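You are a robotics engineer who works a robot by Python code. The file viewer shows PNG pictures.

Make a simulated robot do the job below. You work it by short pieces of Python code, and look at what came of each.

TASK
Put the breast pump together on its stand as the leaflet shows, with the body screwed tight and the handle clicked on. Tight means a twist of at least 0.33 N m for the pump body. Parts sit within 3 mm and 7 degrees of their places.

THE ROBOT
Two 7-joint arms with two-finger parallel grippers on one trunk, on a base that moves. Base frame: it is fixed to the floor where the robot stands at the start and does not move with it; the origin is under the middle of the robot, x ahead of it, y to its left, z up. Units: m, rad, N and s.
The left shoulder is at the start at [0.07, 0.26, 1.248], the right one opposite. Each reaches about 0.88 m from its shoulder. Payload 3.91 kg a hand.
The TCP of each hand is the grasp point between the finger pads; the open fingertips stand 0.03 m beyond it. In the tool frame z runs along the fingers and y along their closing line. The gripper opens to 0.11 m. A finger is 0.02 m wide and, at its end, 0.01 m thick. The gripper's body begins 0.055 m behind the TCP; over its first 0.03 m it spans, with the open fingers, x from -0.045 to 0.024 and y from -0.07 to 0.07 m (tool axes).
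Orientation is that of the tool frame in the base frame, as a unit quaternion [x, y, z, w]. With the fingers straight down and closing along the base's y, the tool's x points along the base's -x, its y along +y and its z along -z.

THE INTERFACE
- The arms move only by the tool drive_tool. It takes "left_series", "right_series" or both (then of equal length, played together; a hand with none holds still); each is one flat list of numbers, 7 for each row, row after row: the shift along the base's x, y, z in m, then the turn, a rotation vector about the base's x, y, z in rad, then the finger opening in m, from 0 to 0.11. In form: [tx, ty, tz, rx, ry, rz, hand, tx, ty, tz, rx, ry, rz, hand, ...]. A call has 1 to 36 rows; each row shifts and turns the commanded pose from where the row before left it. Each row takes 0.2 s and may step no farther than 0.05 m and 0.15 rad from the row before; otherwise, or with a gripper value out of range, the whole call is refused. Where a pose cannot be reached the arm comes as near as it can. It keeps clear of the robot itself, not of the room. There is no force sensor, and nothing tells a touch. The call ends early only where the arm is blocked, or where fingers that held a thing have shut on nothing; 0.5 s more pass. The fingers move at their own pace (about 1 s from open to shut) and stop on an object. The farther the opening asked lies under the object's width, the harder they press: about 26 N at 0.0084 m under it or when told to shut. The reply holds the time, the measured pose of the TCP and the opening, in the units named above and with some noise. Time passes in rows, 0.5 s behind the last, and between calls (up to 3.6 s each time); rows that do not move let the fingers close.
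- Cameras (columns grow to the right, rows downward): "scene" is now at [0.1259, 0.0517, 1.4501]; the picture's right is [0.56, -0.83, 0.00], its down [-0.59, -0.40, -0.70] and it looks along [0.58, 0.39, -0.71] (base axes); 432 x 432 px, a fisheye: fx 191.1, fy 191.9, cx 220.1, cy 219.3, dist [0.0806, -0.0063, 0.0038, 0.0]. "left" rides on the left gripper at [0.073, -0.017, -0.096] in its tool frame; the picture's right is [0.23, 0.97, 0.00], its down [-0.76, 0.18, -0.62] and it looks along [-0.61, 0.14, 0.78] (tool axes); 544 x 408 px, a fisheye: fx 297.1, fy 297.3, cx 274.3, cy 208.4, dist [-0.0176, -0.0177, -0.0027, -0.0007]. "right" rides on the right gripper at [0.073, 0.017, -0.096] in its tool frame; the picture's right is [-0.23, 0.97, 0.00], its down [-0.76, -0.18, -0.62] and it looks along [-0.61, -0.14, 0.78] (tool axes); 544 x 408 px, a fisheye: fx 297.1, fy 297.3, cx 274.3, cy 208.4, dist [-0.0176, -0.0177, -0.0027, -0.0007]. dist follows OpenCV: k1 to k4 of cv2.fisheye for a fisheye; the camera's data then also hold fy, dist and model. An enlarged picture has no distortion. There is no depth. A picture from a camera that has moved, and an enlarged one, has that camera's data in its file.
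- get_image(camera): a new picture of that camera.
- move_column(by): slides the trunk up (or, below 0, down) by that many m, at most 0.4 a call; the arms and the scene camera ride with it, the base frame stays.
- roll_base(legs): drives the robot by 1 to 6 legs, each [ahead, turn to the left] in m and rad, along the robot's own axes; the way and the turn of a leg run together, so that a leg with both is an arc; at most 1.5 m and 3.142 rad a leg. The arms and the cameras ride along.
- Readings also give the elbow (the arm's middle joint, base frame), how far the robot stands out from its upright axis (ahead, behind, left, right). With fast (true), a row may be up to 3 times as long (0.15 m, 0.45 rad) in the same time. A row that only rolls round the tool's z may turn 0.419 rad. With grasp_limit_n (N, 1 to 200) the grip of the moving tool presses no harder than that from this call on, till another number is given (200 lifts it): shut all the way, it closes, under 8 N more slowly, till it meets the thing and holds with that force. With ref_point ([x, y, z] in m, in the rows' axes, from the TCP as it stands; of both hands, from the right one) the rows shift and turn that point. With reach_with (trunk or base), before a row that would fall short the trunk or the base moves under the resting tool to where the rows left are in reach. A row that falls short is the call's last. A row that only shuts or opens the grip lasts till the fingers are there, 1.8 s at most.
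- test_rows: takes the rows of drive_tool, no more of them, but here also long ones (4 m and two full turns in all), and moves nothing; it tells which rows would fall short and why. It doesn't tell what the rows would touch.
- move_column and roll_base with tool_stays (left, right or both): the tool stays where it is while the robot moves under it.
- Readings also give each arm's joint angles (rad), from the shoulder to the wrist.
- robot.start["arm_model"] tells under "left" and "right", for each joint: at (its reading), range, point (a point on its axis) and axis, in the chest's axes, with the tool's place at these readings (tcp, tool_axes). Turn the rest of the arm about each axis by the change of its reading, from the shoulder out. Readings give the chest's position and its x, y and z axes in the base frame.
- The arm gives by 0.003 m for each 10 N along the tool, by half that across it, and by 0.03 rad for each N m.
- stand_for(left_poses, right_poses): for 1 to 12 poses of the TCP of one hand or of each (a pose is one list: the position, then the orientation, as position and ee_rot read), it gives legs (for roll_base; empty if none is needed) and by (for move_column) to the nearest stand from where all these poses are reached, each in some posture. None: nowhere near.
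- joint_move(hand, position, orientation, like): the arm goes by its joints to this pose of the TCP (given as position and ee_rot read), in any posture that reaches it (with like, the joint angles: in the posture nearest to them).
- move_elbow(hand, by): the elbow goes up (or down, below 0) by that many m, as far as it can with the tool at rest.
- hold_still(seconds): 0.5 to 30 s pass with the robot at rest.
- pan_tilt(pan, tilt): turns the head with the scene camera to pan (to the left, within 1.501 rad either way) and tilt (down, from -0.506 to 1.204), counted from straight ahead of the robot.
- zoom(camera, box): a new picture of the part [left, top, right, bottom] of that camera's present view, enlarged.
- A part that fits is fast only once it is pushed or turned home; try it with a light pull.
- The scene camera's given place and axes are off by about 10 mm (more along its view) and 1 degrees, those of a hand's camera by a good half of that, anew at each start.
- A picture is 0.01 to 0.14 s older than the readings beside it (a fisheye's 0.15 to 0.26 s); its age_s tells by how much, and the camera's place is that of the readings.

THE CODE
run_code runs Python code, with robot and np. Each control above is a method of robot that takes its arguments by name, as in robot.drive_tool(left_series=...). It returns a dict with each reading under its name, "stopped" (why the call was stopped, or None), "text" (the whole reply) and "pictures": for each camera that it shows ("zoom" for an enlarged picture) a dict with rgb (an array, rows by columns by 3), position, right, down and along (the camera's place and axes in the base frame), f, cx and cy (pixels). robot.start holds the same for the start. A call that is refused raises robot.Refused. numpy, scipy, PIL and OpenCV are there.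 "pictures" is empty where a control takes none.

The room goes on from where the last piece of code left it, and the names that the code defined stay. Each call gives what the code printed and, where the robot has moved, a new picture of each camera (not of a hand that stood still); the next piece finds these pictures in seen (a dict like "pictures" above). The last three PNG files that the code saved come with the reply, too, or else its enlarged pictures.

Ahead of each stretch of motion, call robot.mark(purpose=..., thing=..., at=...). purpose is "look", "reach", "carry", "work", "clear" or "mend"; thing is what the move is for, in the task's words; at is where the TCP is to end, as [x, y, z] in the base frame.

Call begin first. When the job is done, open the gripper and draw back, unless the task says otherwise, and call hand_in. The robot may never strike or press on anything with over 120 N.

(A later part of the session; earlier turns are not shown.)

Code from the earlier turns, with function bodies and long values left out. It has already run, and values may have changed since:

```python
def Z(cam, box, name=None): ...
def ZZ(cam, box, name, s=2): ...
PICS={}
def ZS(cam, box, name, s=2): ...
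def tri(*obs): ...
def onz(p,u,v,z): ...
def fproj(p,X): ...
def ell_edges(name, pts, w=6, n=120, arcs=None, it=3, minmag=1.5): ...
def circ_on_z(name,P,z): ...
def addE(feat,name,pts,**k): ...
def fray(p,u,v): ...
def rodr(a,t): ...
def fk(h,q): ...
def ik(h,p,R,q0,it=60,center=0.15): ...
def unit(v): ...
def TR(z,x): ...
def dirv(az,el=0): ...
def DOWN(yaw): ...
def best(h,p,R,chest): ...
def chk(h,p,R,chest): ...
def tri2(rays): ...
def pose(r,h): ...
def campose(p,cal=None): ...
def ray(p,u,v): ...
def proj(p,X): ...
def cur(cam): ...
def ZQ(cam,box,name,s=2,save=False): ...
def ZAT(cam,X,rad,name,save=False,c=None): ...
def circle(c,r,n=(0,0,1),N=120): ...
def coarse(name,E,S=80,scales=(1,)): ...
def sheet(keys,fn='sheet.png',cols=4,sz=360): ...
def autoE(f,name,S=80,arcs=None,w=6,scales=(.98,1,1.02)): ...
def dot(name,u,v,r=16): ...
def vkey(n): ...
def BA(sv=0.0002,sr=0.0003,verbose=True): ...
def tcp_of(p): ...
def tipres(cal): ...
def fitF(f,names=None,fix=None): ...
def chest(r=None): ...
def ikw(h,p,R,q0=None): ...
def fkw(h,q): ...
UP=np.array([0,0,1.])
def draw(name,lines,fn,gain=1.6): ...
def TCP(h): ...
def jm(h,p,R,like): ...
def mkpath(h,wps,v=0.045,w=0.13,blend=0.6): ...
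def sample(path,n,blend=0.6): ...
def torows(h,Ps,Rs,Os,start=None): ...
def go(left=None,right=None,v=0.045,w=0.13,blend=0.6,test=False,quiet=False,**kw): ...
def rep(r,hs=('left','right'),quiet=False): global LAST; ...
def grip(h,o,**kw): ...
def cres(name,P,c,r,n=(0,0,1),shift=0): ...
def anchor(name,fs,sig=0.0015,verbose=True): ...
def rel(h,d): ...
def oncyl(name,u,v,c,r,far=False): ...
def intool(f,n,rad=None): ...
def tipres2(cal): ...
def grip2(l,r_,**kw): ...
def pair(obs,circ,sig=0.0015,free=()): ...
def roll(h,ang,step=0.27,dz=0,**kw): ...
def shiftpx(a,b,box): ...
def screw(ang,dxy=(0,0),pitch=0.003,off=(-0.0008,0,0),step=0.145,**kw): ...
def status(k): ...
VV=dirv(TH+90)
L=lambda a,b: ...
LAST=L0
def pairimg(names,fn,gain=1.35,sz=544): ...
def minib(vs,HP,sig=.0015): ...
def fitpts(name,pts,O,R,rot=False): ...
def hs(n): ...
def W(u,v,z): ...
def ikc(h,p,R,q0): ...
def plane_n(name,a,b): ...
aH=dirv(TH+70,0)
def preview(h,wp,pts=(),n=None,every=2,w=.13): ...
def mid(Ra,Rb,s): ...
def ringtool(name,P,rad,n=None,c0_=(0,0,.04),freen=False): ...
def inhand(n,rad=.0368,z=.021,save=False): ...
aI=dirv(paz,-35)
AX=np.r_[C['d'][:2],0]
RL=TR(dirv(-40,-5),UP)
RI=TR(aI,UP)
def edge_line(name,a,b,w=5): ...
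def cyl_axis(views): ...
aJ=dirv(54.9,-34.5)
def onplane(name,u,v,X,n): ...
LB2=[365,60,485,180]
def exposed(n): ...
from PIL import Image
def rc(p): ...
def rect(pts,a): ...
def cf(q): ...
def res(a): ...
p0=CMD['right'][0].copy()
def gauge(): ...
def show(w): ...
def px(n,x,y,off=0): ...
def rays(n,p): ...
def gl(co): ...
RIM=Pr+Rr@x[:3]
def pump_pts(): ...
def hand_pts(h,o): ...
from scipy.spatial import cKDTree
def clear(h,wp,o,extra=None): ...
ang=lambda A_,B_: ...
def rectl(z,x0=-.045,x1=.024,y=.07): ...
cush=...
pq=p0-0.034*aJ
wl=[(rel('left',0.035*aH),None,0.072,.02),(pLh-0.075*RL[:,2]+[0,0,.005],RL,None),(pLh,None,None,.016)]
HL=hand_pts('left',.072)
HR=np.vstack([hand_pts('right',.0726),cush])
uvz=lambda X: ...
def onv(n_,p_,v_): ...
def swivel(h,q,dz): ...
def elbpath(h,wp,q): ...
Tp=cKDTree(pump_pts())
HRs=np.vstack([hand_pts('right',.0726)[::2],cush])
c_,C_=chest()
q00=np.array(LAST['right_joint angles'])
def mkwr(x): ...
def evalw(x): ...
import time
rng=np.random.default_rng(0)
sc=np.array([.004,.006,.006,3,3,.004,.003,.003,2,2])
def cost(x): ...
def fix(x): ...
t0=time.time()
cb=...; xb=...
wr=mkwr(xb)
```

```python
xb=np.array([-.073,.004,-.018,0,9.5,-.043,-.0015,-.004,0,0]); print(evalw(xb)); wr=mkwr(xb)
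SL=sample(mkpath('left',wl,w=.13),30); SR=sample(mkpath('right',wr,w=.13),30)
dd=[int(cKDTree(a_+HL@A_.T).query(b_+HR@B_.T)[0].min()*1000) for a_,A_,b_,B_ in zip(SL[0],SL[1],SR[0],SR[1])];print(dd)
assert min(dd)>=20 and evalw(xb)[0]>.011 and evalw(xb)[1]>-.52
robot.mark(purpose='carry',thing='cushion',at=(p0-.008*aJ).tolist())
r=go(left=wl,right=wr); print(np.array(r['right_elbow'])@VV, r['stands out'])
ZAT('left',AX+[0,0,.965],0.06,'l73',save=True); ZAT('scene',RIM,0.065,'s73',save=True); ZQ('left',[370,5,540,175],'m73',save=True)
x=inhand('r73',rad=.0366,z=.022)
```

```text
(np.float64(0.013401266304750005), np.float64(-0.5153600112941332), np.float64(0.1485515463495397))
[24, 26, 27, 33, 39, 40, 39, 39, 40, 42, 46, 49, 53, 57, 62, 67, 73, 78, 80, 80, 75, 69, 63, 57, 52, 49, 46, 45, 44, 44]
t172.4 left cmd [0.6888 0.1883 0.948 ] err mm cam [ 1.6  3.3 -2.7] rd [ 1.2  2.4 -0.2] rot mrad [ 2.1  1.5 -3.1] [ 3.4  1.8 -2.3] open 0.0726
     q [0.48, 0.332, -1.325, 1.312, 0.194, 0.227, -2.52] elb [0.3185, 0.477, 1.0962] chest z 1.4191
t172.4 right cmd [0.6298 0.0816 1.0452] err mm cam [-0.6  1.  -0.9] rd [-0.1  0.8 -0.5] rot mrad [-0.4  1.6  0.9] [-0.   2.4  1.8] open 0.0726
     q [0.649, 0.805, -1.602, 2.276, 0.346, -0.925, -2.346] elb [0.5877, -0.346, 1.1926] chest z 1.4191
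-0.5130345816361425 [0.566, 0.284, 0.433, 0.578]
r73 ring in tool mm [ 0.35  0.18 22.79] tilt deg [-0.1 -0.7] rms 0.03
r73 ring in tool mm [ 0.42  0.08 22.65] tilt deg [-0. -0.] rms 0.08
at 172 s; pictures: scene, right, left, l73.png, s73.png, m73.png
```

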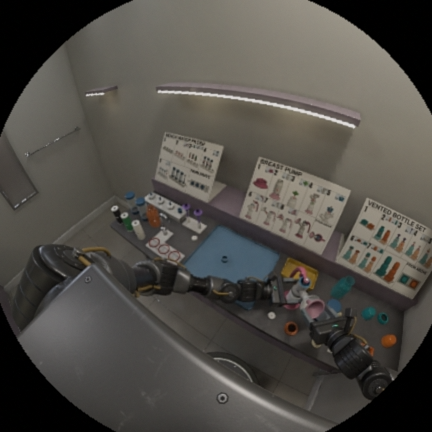

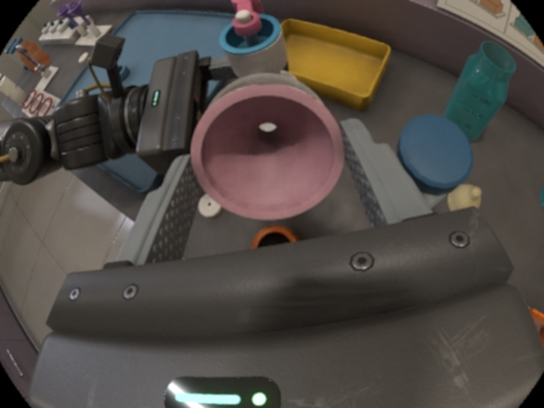

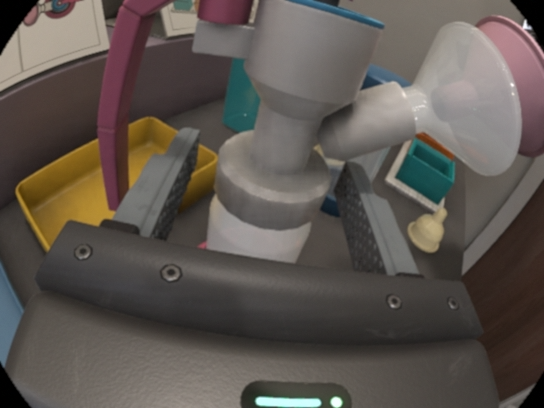

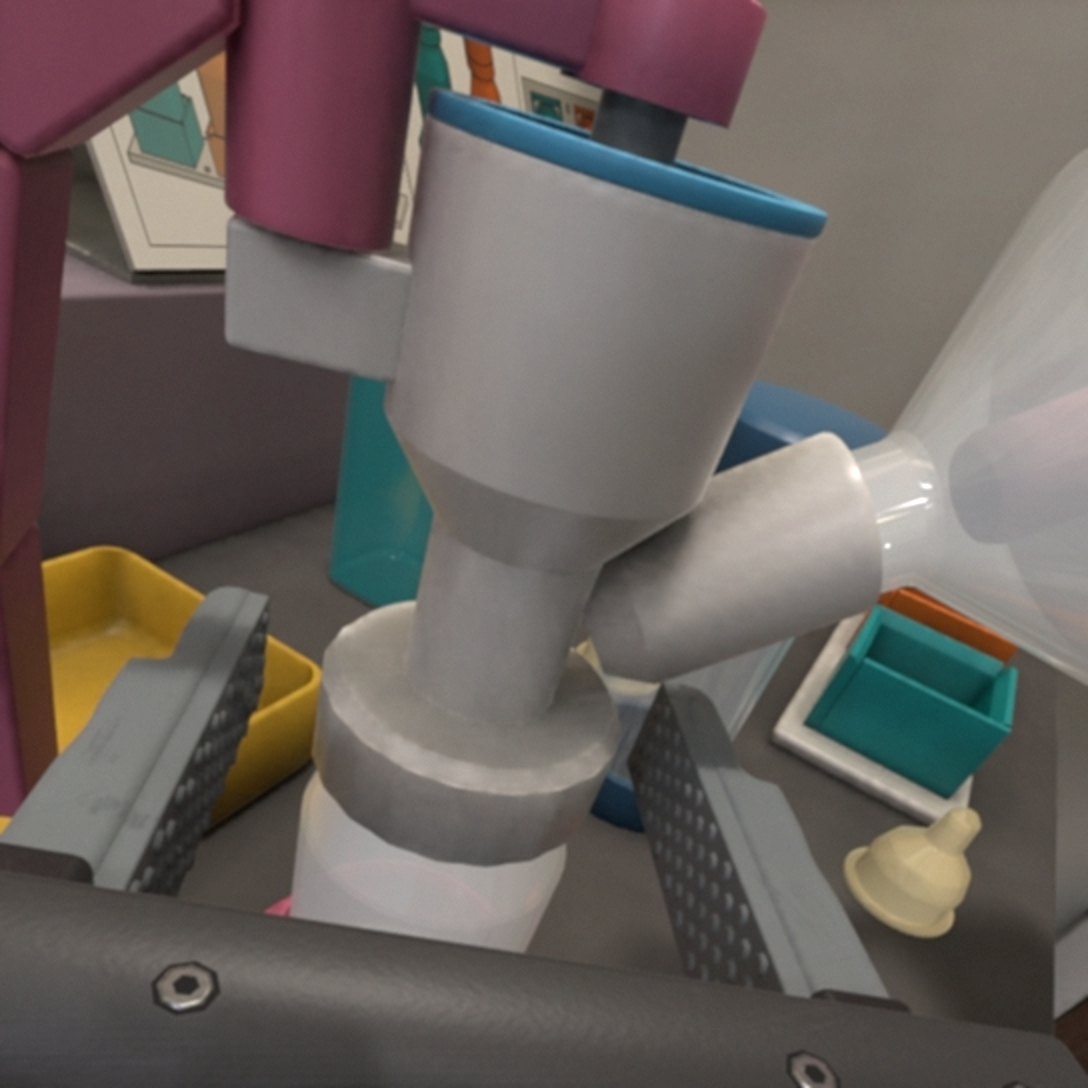

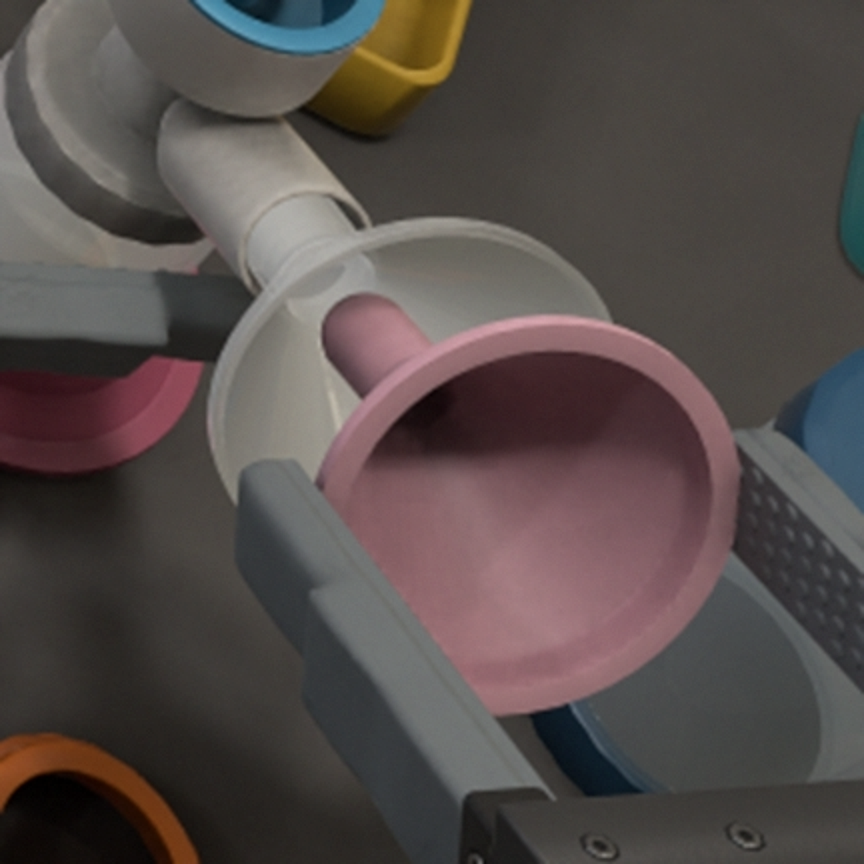

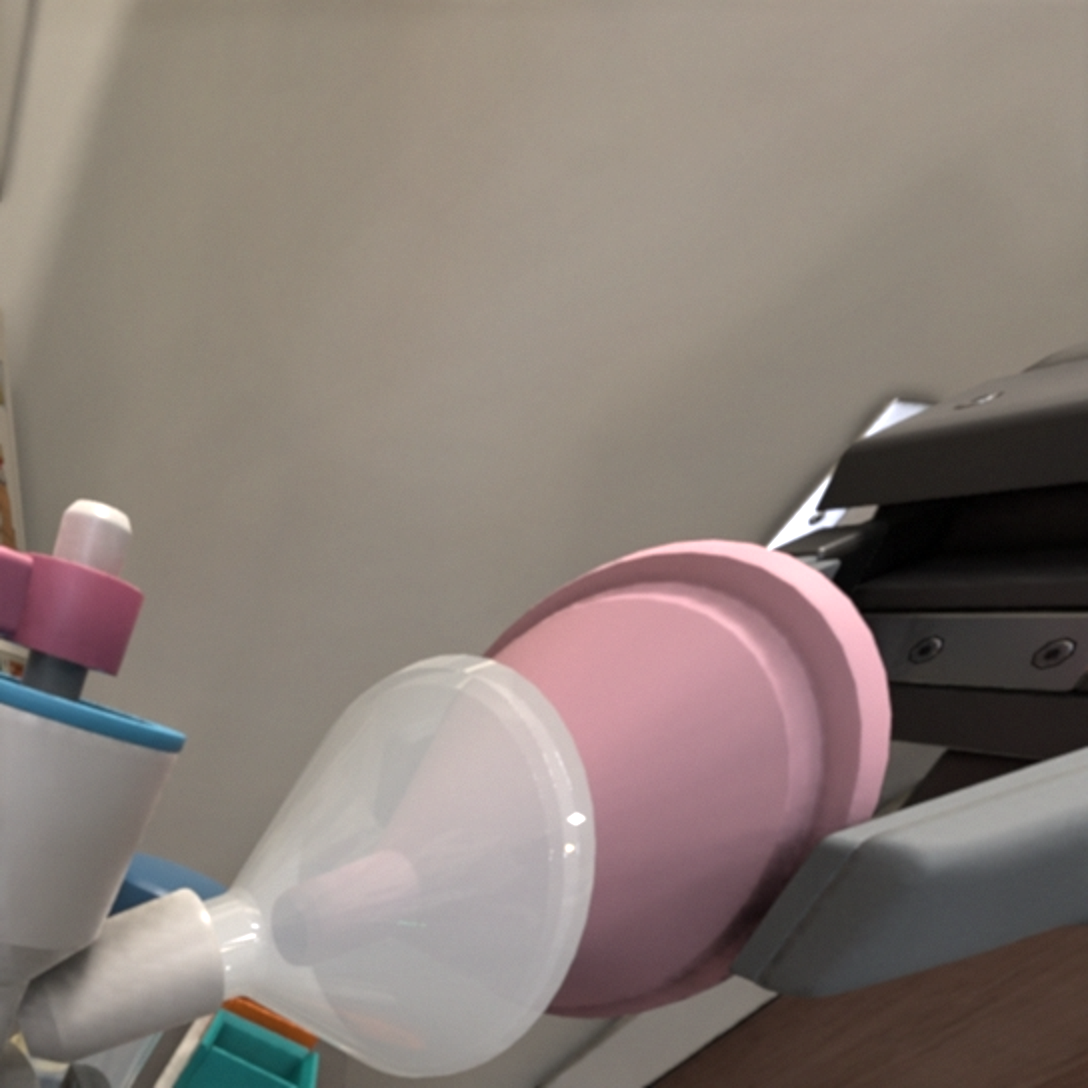

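```python
ZQ('left',LB2,'m74'); sh=shiftpx('m60','m74',[150,400,300,500]); print(sh)
dy=float(np.clip(sh[0][0]/16/1000,-.002,.002))
robot.mark(purpose='reach',thing='pump body',at=rel('left',RL@[0,dy,0]).tolist())
r=go(left=[(rel('left',RL@[0,dy,0]),None,0.0,.002)],blend=.3,quiet=True)
ZQ('left',LB2,'m75',save=True); ZAT('scene',RIM,0.065,'s75',save=True); ZQ('right',[215,50,315,150],'r75',save=True)
print(shiftpx('s73','s75',[200,0,380,60]))
```

```text
(array([19, -7]), 0.78)
t173.7 left cmd [0.688  0.1874 0.948 ] err mm cam [ 1.4  1.1 -1.7] rd [ 1.5  0.9 -2.8] rot mrad [ 3.5  1.9 -3.2] [ 3.9  3.2 -2.7] open 0.0501
(array([ 6, 10]), 0.97)
at 174 s; pictures: scene, left, m75.png, s75.png, r75.png
```

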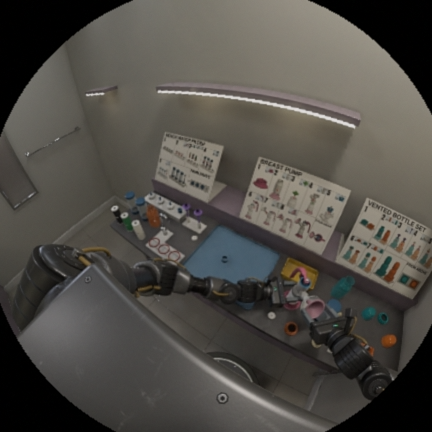

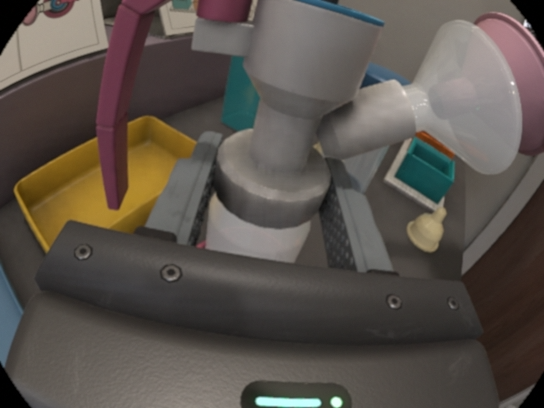

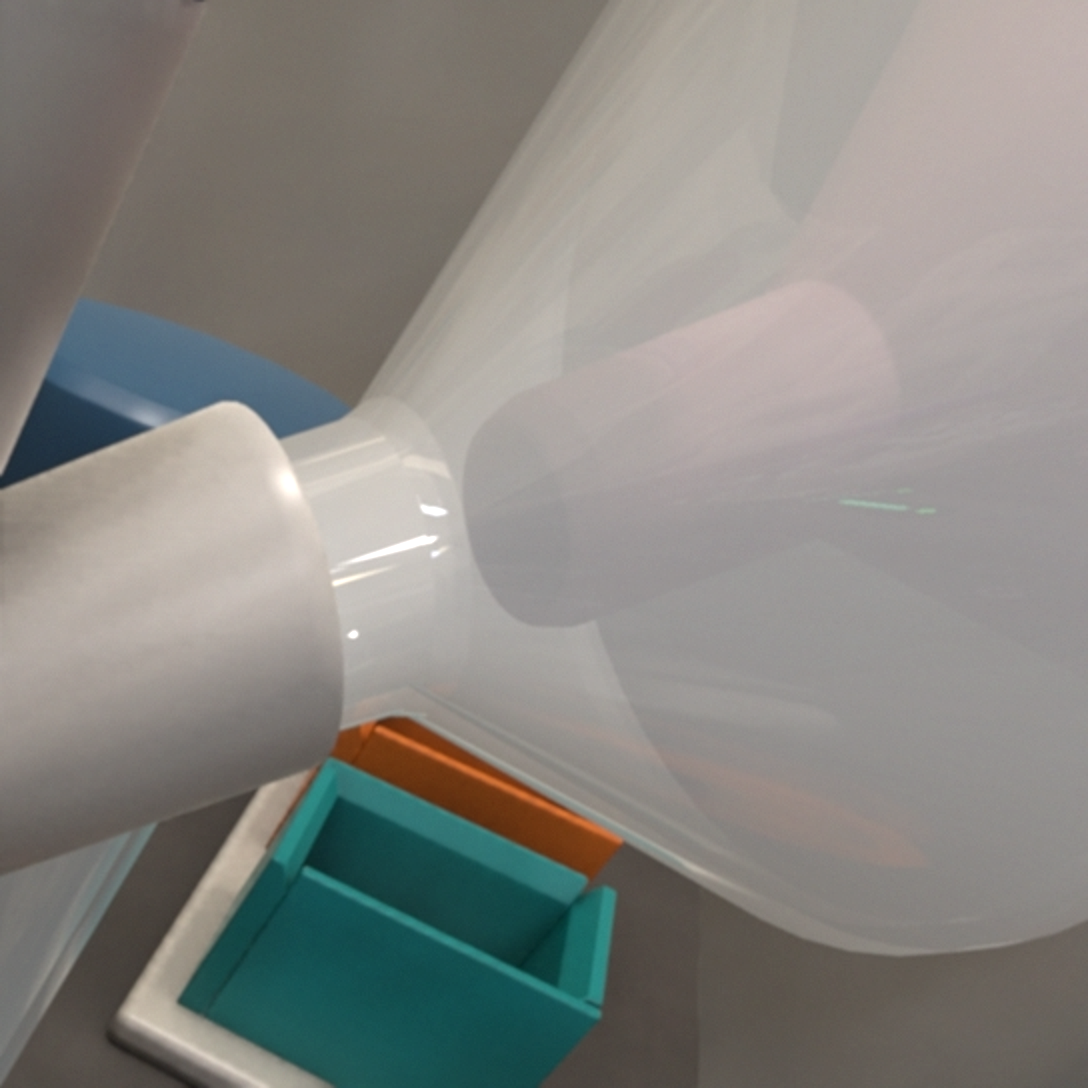

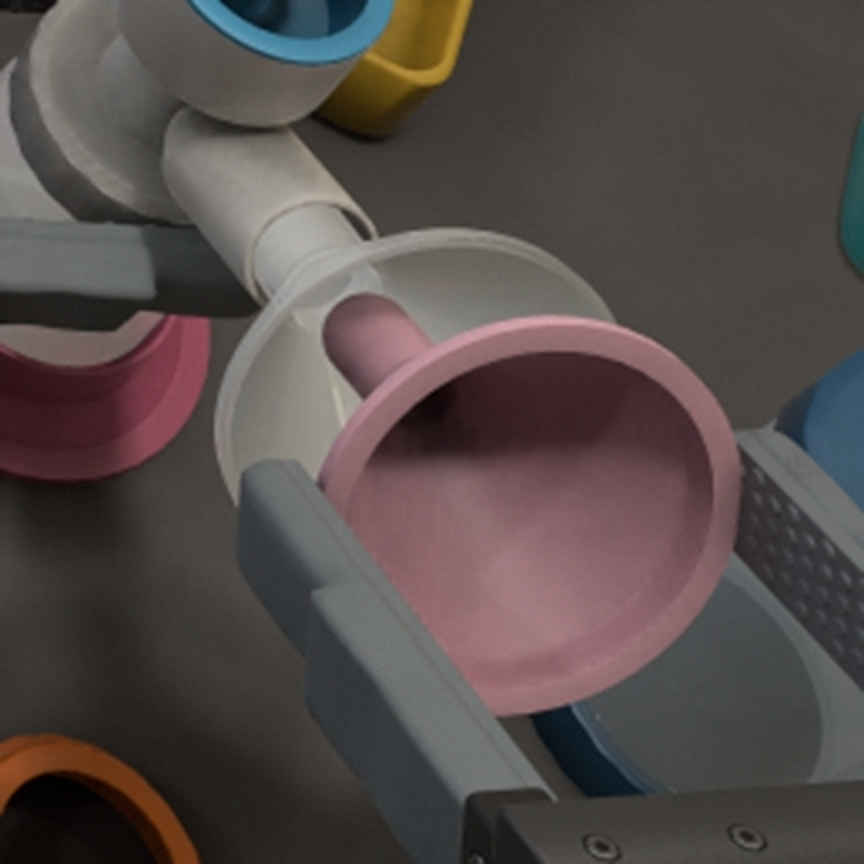

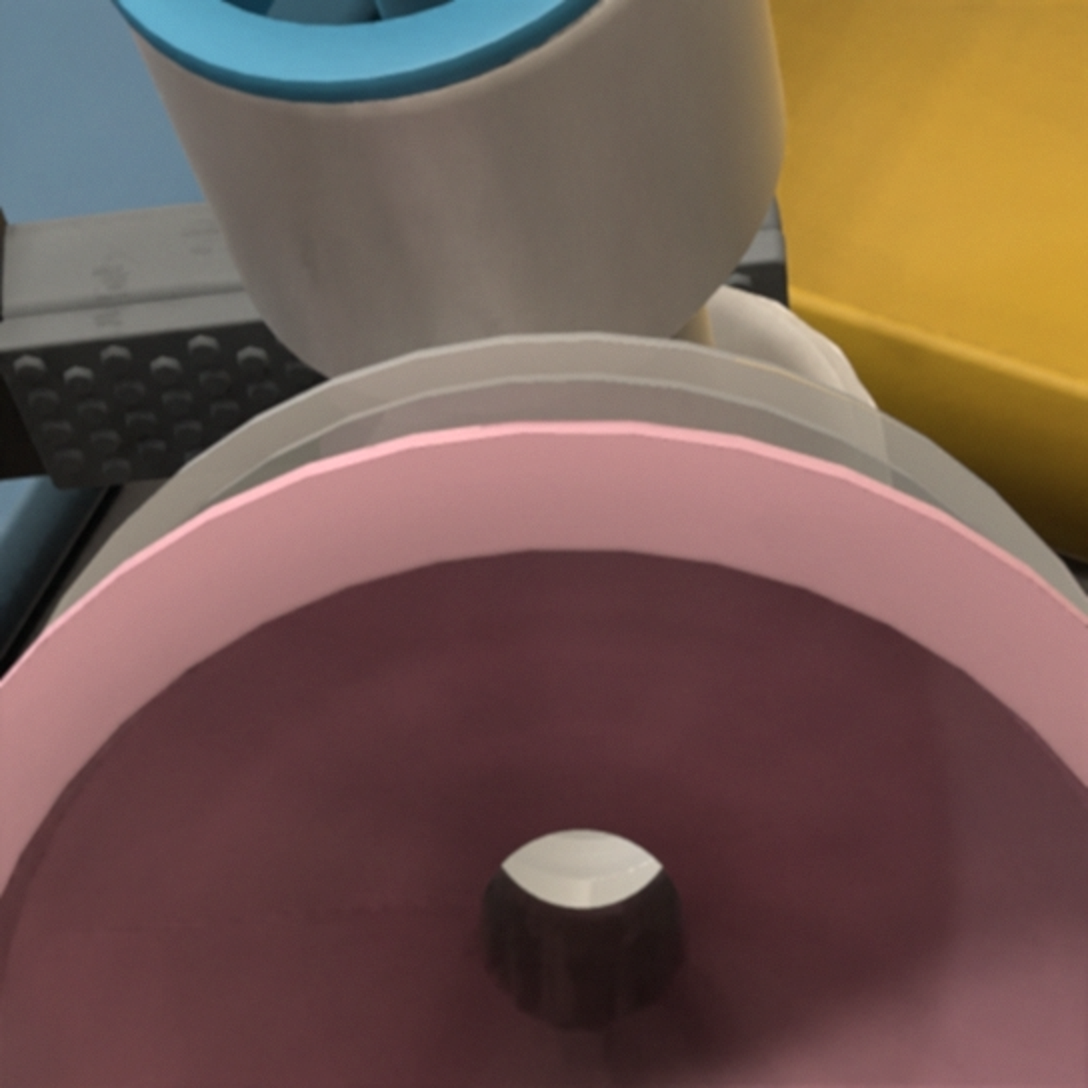

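```python
lp0=np.array(LAST['left_position'])
pe=p0-0.014*aJ
robot.mark(purpose='carry',thing='cushion',at=(p0-.008*aJ).tolist())
r=go(right=[(pe,None,None,.005)]); gauge()
MB=[420,10,544,170]
ZQ('left',MB,'m76',save=True); ZAT('scene',RIM,0.055,'s76',save=True); x=inhand('r76',rad=.0366,z=.022,save=True)
```

```text
t175.3 right cmd [0.6393 0.0951 1.0339] err mm cam [-1.7  1.8 -1.6] rd [-2.   0.3 -0.4] rot mrad [-1.3  0.1 -0.9] [1.2 0.  2.2] open 0.0726
     q [0.681, 0.766, -1.627, 2.215, 0.337, -0.909, -2.311] elb [0.5925, -0.3346, 1.1886] chest z 1.4185
right err along aJ mm -0.50 left shift along 0.18 cmd s -14.0
r76 ring in tool mm [ 0.68  0.3  22.88] tilt deg [ 0.6 -1.2] rms 0.05
r76 ring in tool mm [ 0.65  0.08 23.11] tilt deg [ 0. -0.] rms 0.16
at 175 s; pictures: scene, right, m76.png, s76.png, r76.png
```

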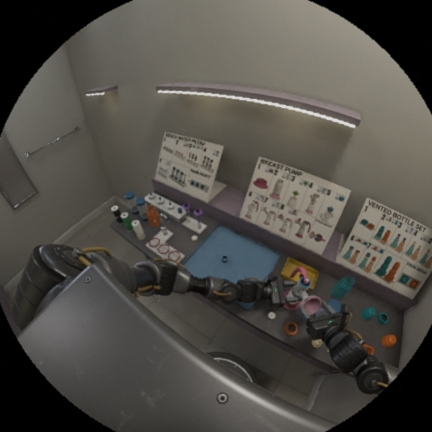

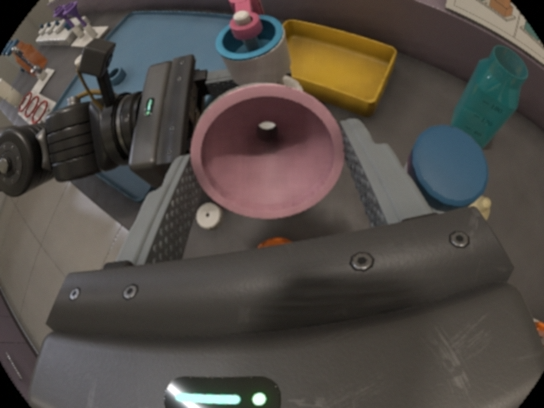

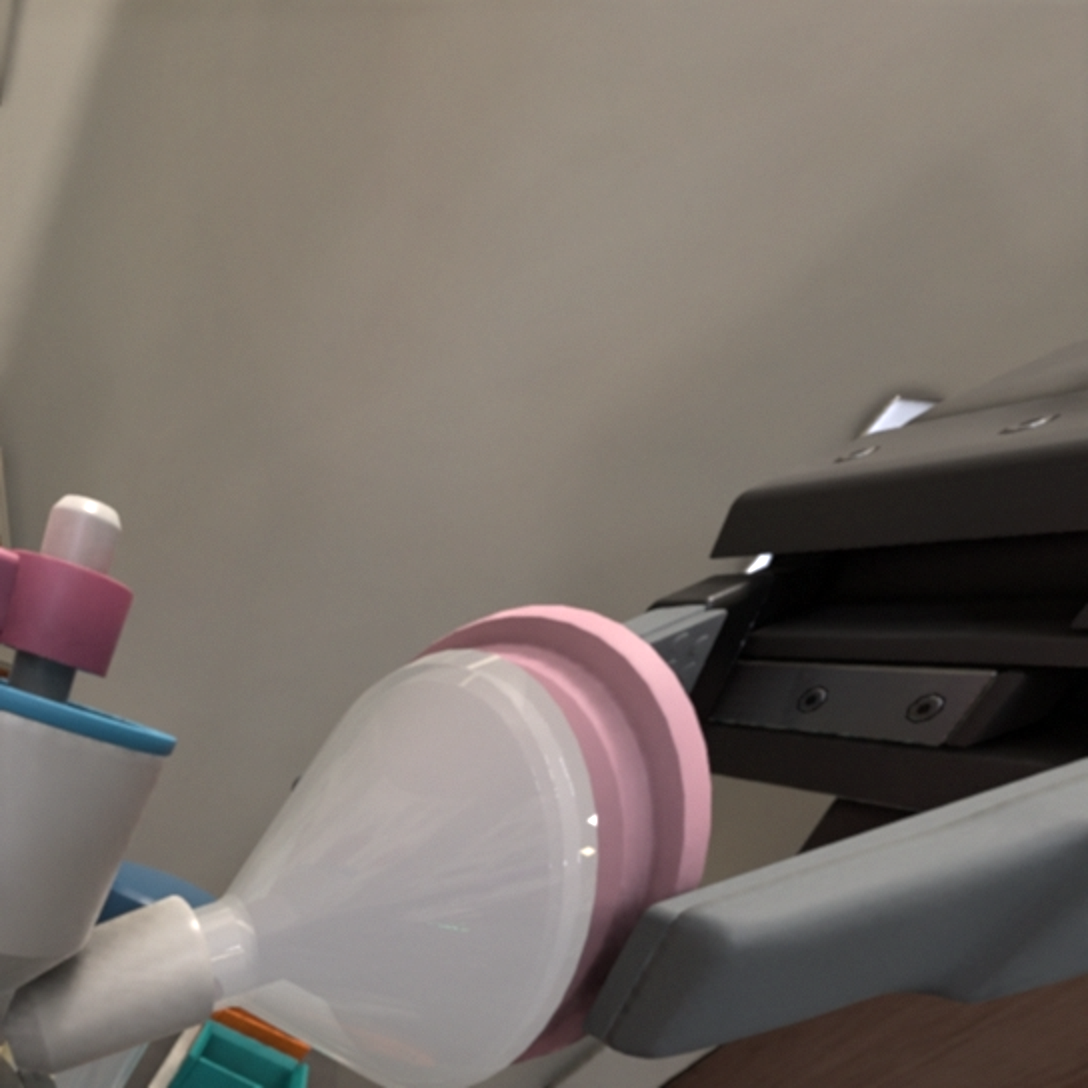

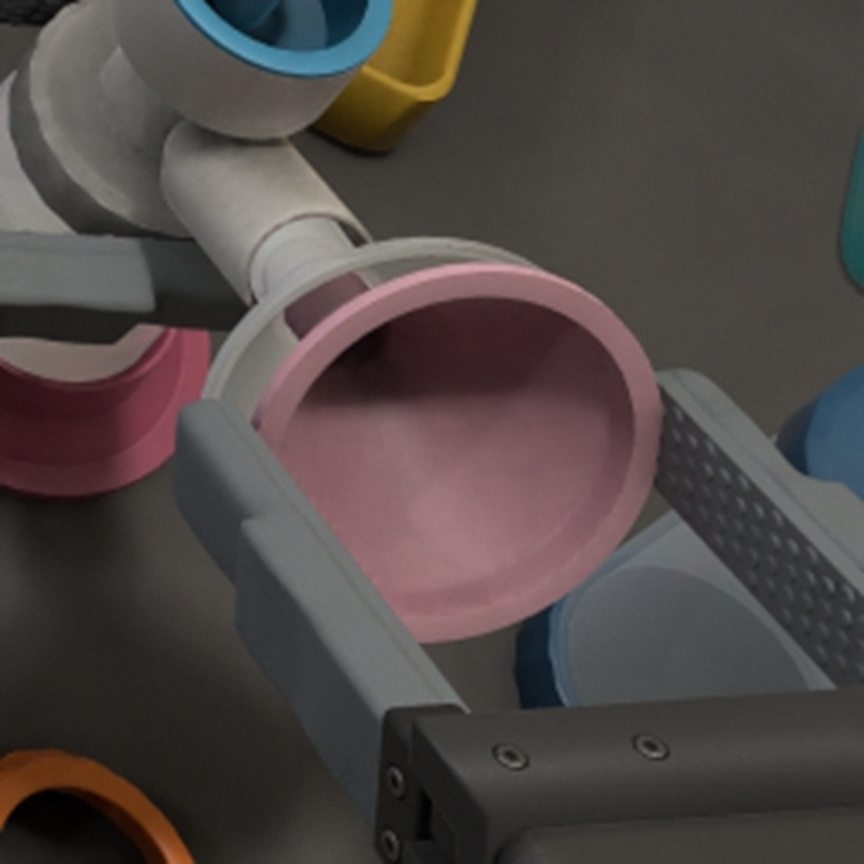

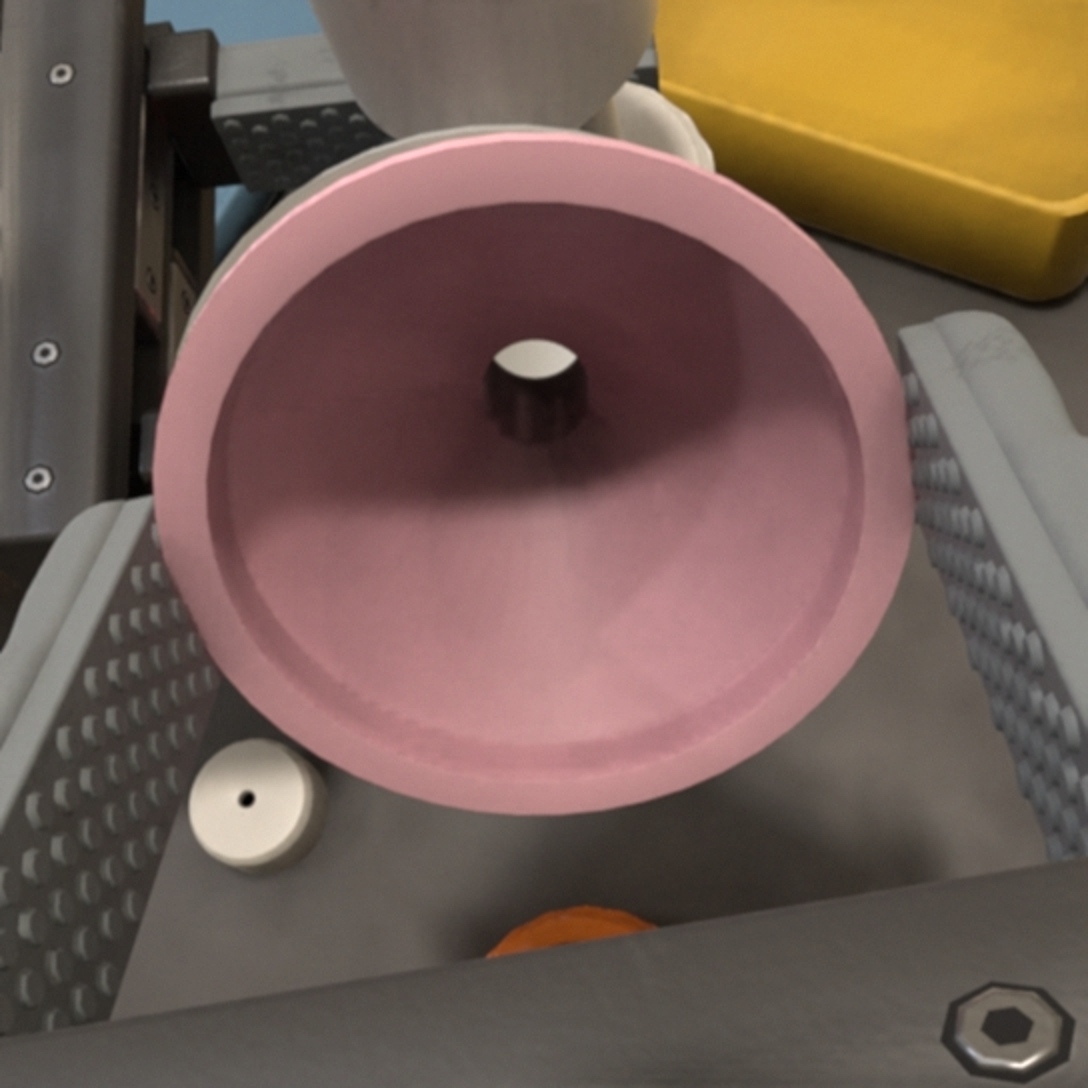

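```python
ob={('sr','s76'):[(204,395),(222,345),(262,298),(310,267),(365,245),(425,237),(480,243),(530,260)],
('sr','m76'):[(440,651),(485,651),(530,677),(570,730),(593,800),(597,880),(580,960),(545,1030)],
('sr','r76'):[(190,325),(225,262),(280,205),(340,167),(410,138),(480,126)],
('cl','s76'):[(272,410),(300,362),(345,320),(400,288),(480,272),(560,281),(620,318),(655,380),(657,480),(625,545),(560,605),(450,641)],
('cl','m76'):[(560,605),(610,620),(655,652),(690,705),(709,770),(708,850)],
('cl','r76'):[(155,470),(185,355),(260,245),(380,168),(535,139),(690,170),(810,245),(885,355),(910,540),(860,660),(740,768),(540,815),(330,765),(200,640)]}
C=pair(ob,{'sr':[RIM.copy(),.036,aI],'cl':[RIM-.011*aI,.0366,aI]},free=())
print(RI.T@(C['sr']-C['cl'])*1000)
sheet(list(ob.keys()),cols=3)
```

```text
{'sr': array([0.6528, 0.1204, 1.0114]), 'cl': array([0.6497, 0.1109, 1.0191])} radii [] rms 0.34 shifts {'m76': array([-0.2,  1.1, -2.7]), 'r76': array([ 1. , -1.5,  0.4]), 's76': array([-0.6,  0.2,  1.2])}
[-0.7926 -2.9663 12.2386]
Traceback (most recent call last):
  File "code136", line 9, in <module>
    sheet(list(ob.keys()),cols=3)
    ~~~~~^^^^^^^^^^^^^^^^^^^^^^^^
  File "code15", line 53, in sheet
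    im=np.clip(PICS[n]['rgb']*1.3,0,255).astype(np.uint8).copy(); P=EDG[(f,n)]
                                                                    ~~~^^^^^^^
KeyError: ('sr', 's76')
at 175 s; pictures: none, as the robot has not moved
```

```python
r=go(right=[(rel('right',RI@[-.0003,-.0022,0]+.0045*aJ),None,None,.003)],quiet=True); gauge()
ZQ('left',MB,'m77',save=True); ZAT('scene',RIM,0.055,'s77',save=True); x=inhand('r77',rad=.0366,z=.022,save=True)
```

```text
t176.6 right cmd [0.6396 0.0992 1.0311] err mm cam [-1.   0.3 -1. ] rd [-0.6 -0.   0. ] rot mrad [-0.1 -0.1 -4.4] [-2.   0.4 -2.6] open 0.0726
right err along aJ mm -0.28 left shift along 0.03 cmd s -9.5
r77 ring in tool mm [ 0.68  0.32 22.89] tilt deg [ 0.9 -1.2] rms 0.05
r77 ring in tool mm [ 0.6   0.05 23.29] tilt deg [ 0. -0.] rms 0.18
at 177 s; pictures: scene, right, m77.png, s77.png, r77.png
```

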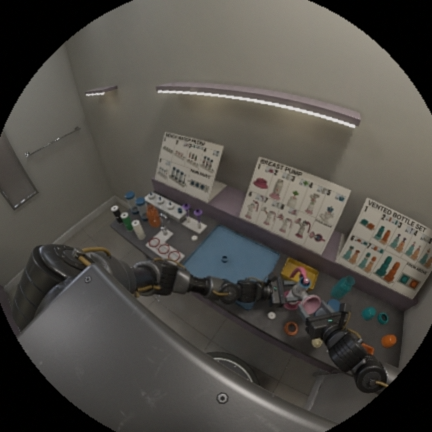

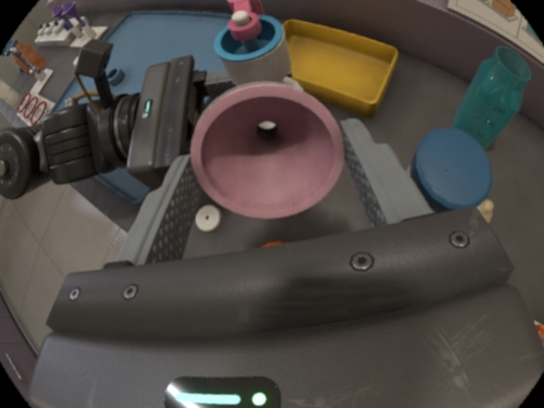

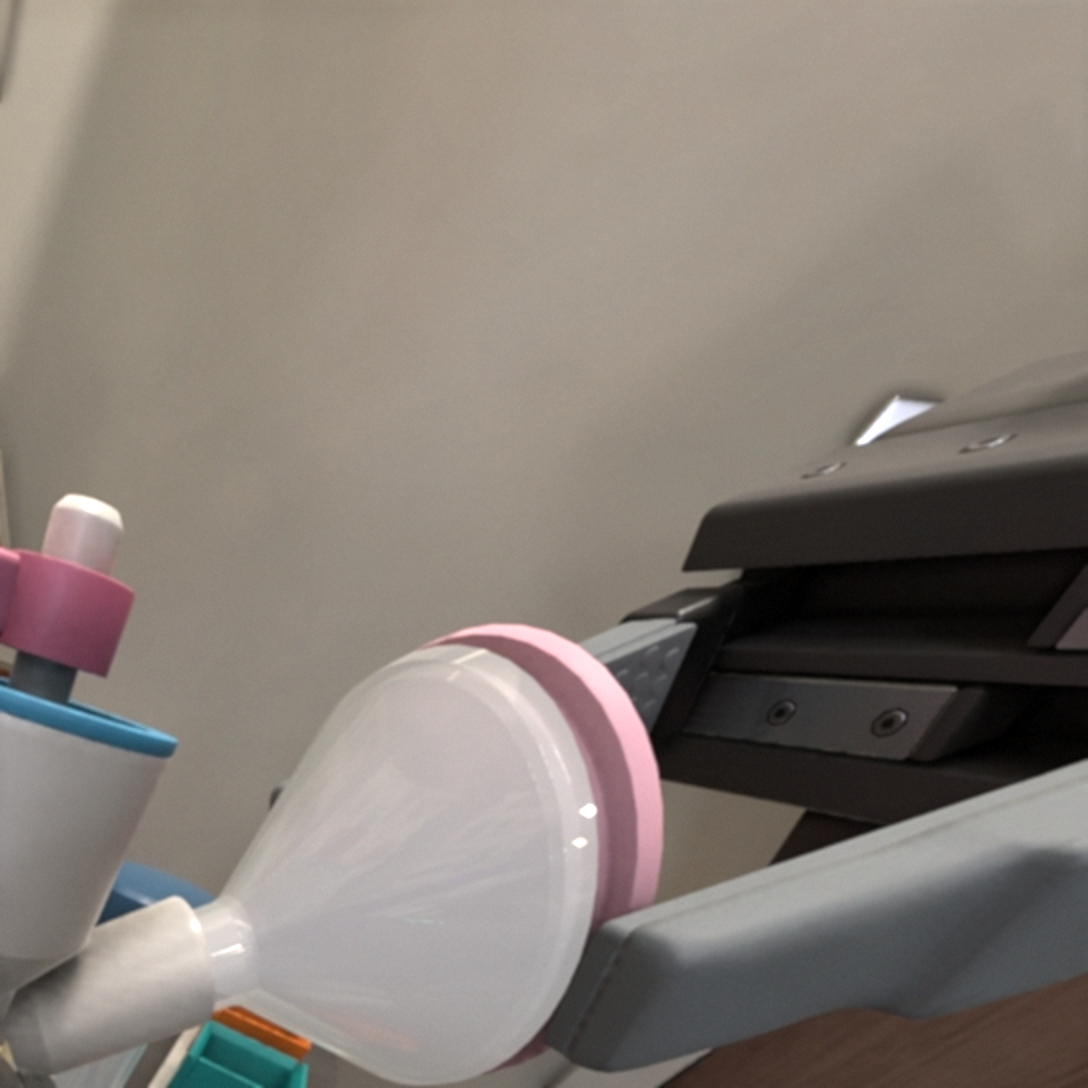

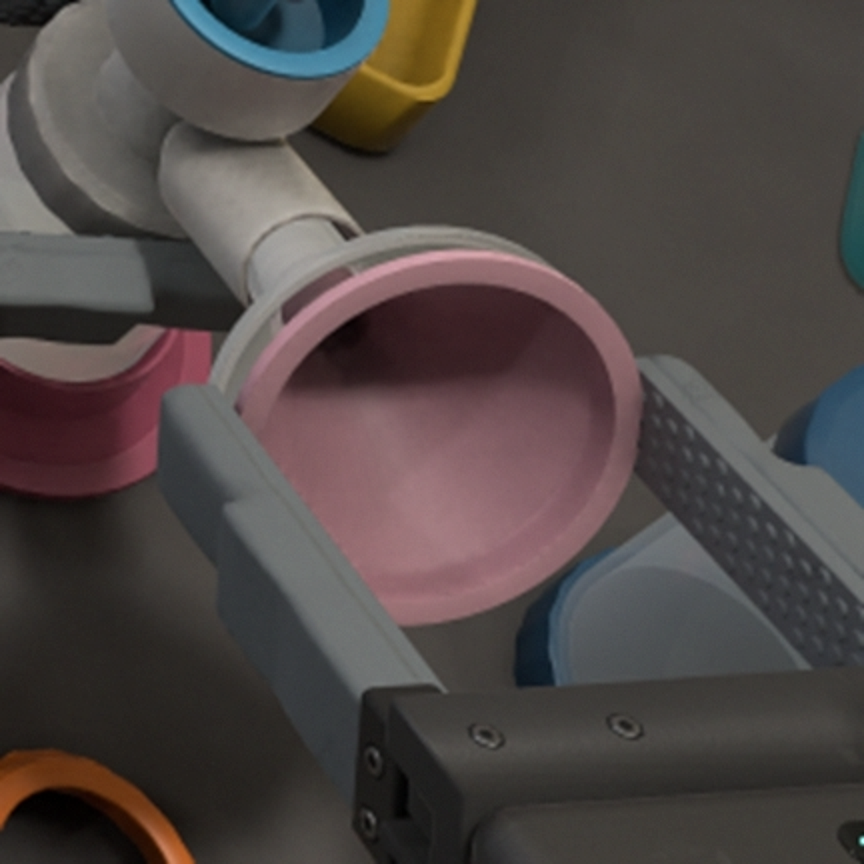

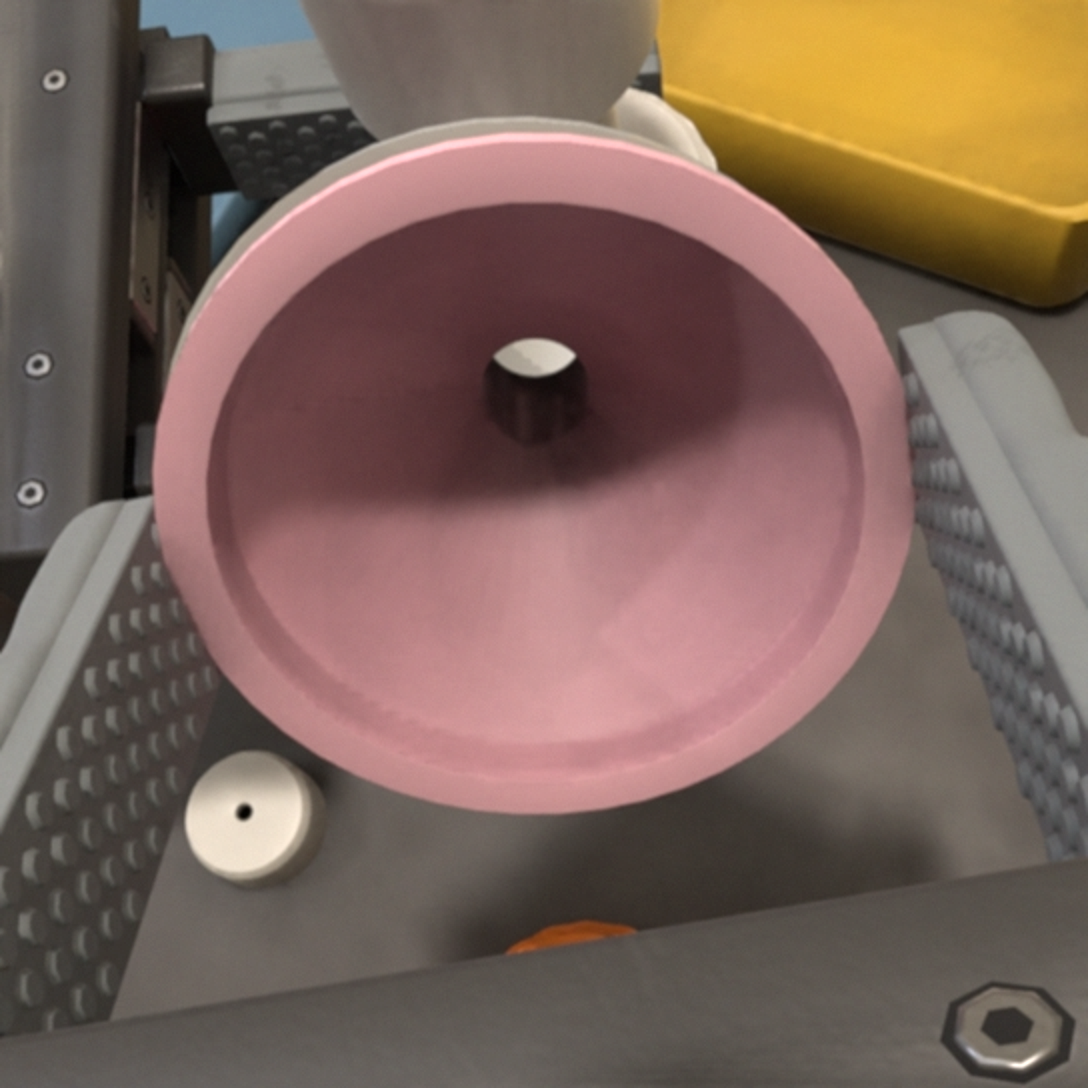

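```python
ZQ('left',LB2,'m77b')
def overlay(a,b,fn,sh=(0,0)):
    A_=PICS[a]['rgb'].astype(float).mean(2);B_=PICS[b]['rgb'].astype(float).mean(2)
    B_=np.roll(B_,(-sh[1],-sh[0]),(0,1))
    A_*=140/A_.mean();B_*=140/B_.mean()
    Image.fromarray(np.clip(np.stack([A_,B_,B_],-1),0,255).astype(np.uint8)).save(fn)
s1=shiftpx('m75','m77b',[150,390,300,490]);print(s1);overlay('m75','m77b','o1.png',s1[0])
s2=shiftpx('m60','m75',[150,400,300,500]);print(s2);overlay('m60','m75','o2.png',s2[0])
overlay('s76','s77','o3.png',shiftpx('s76','s77',[160,120,340,230])[0])
```

```text
(array([3, 3]), 0.98)
(array([ 20, -20]), 0.75)
at 177 s; pictures: o1.png, o2.png, o3.png
```

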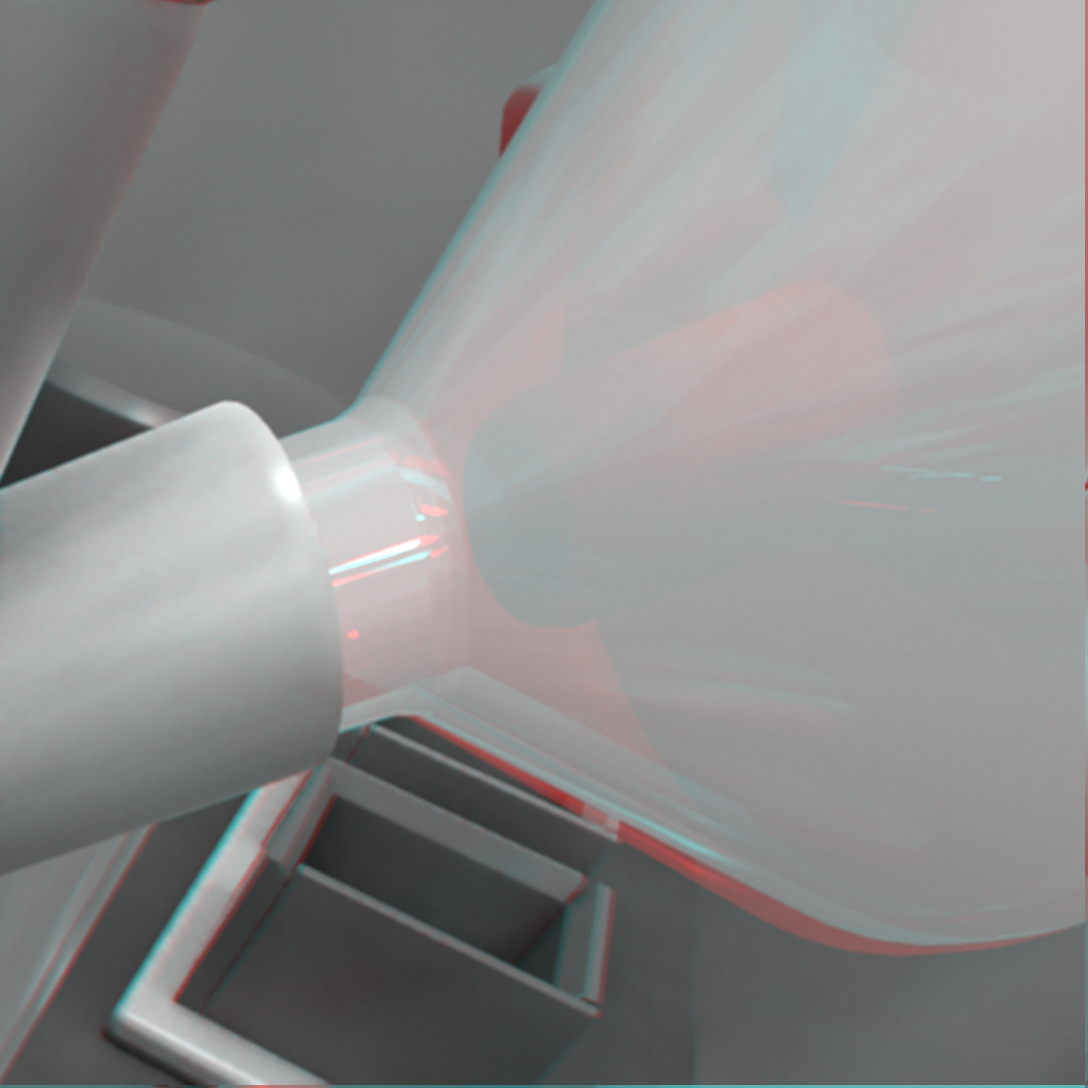

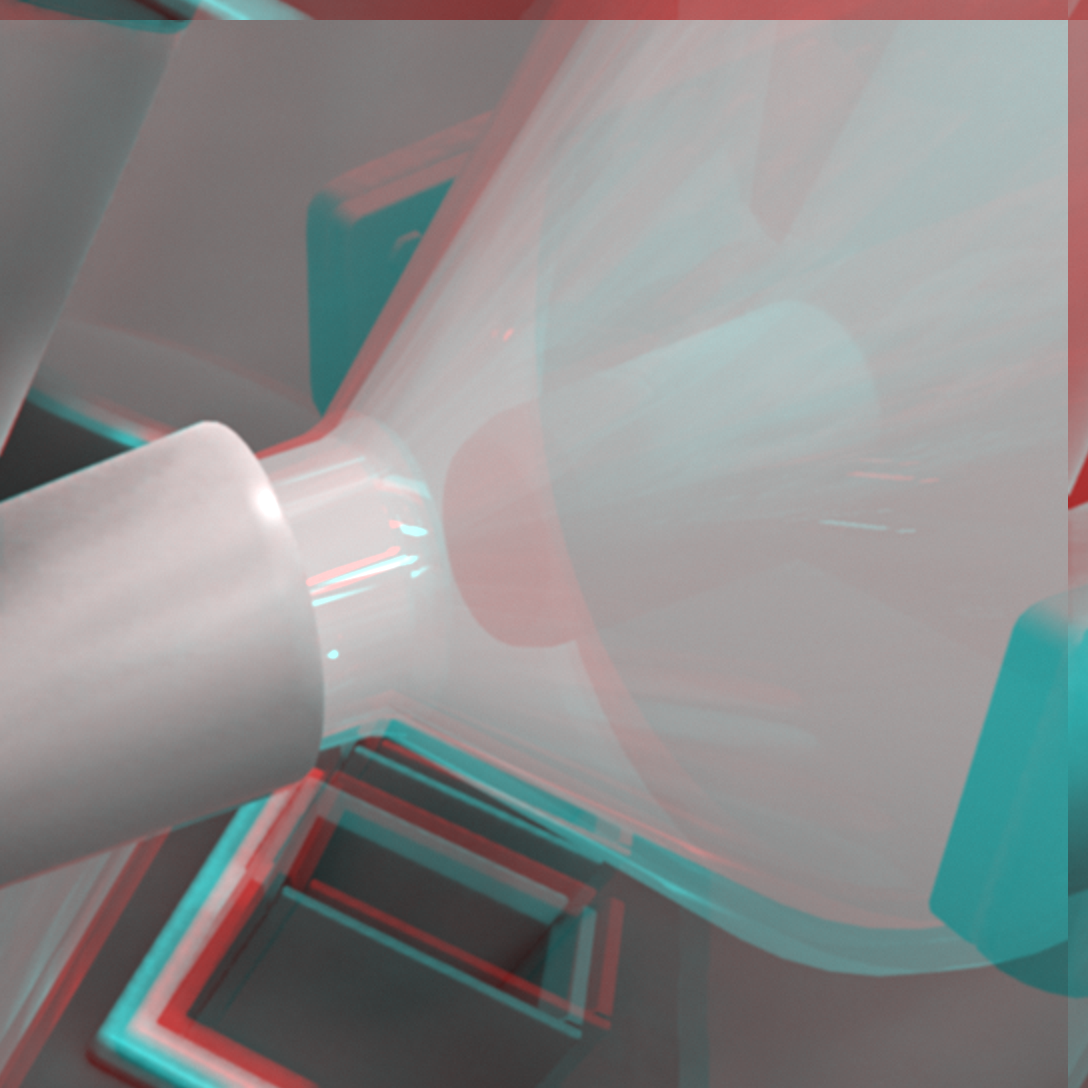

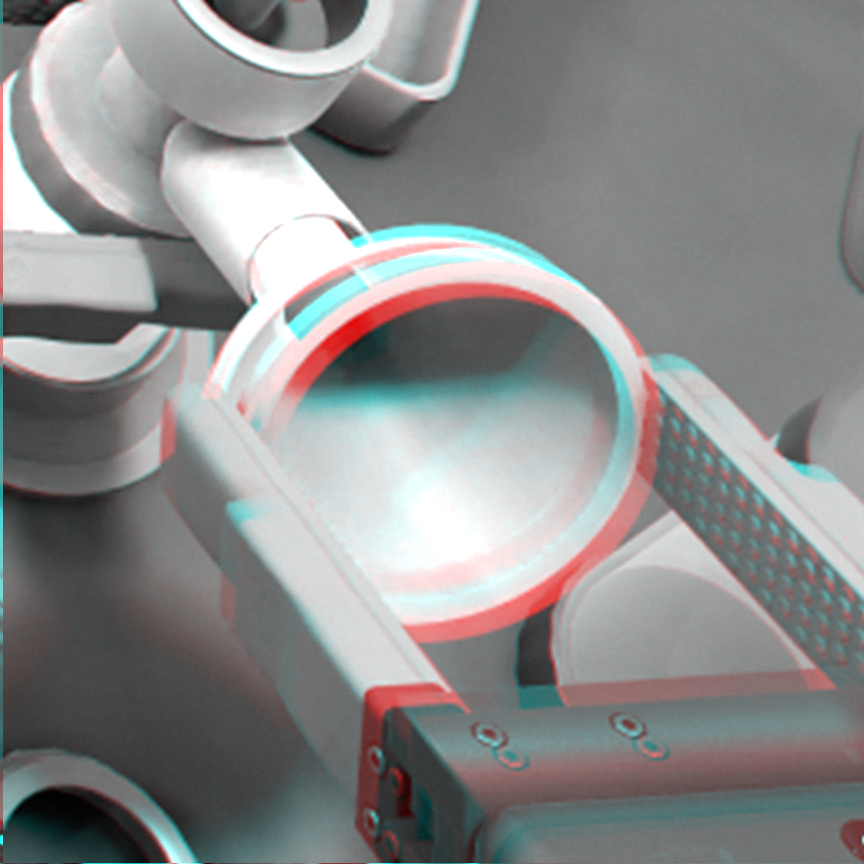

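```python
pt_=rel('right',RI@[.0003,-.0008,0]+.0075*aJ)
robot.mark(purpose='work',thing='cushion',at=pt_.tolist())
r=go(right=[(pt_,None,None,.0025)],quiet=True); gauge()
ZQ('left',MB,'m78',save=True); ZAT('scene',RIM,0.055,'s78',save=True); x=inhand('r78',rad=.0366,z=.022,save=True)
```

```text
t177.8 right cmd [0.6426 0.1049 1.0271] err mm cam [-1.6 -2.9  2.4] rd [-2.5 -1.2  3.1] rot mrad [ 1.4 -1.1 -1.3] [ 1.6  1.2 -0.2] open 0.0726
right err along aJ mm -3.72 left shift along 2.74 cmd s -2.0
r78 ring in tool mm [ 0.68  0.32 22.89] tilt deg [ 0.8 -1.2] rms 0.05
r78 ring in tool mm [ 0.62  0.07 23.23] tilt deg [ 0. -0.] rms 0.17
at 178 s; pictures: scene, right, m78.png, s78.png, r78.png
```

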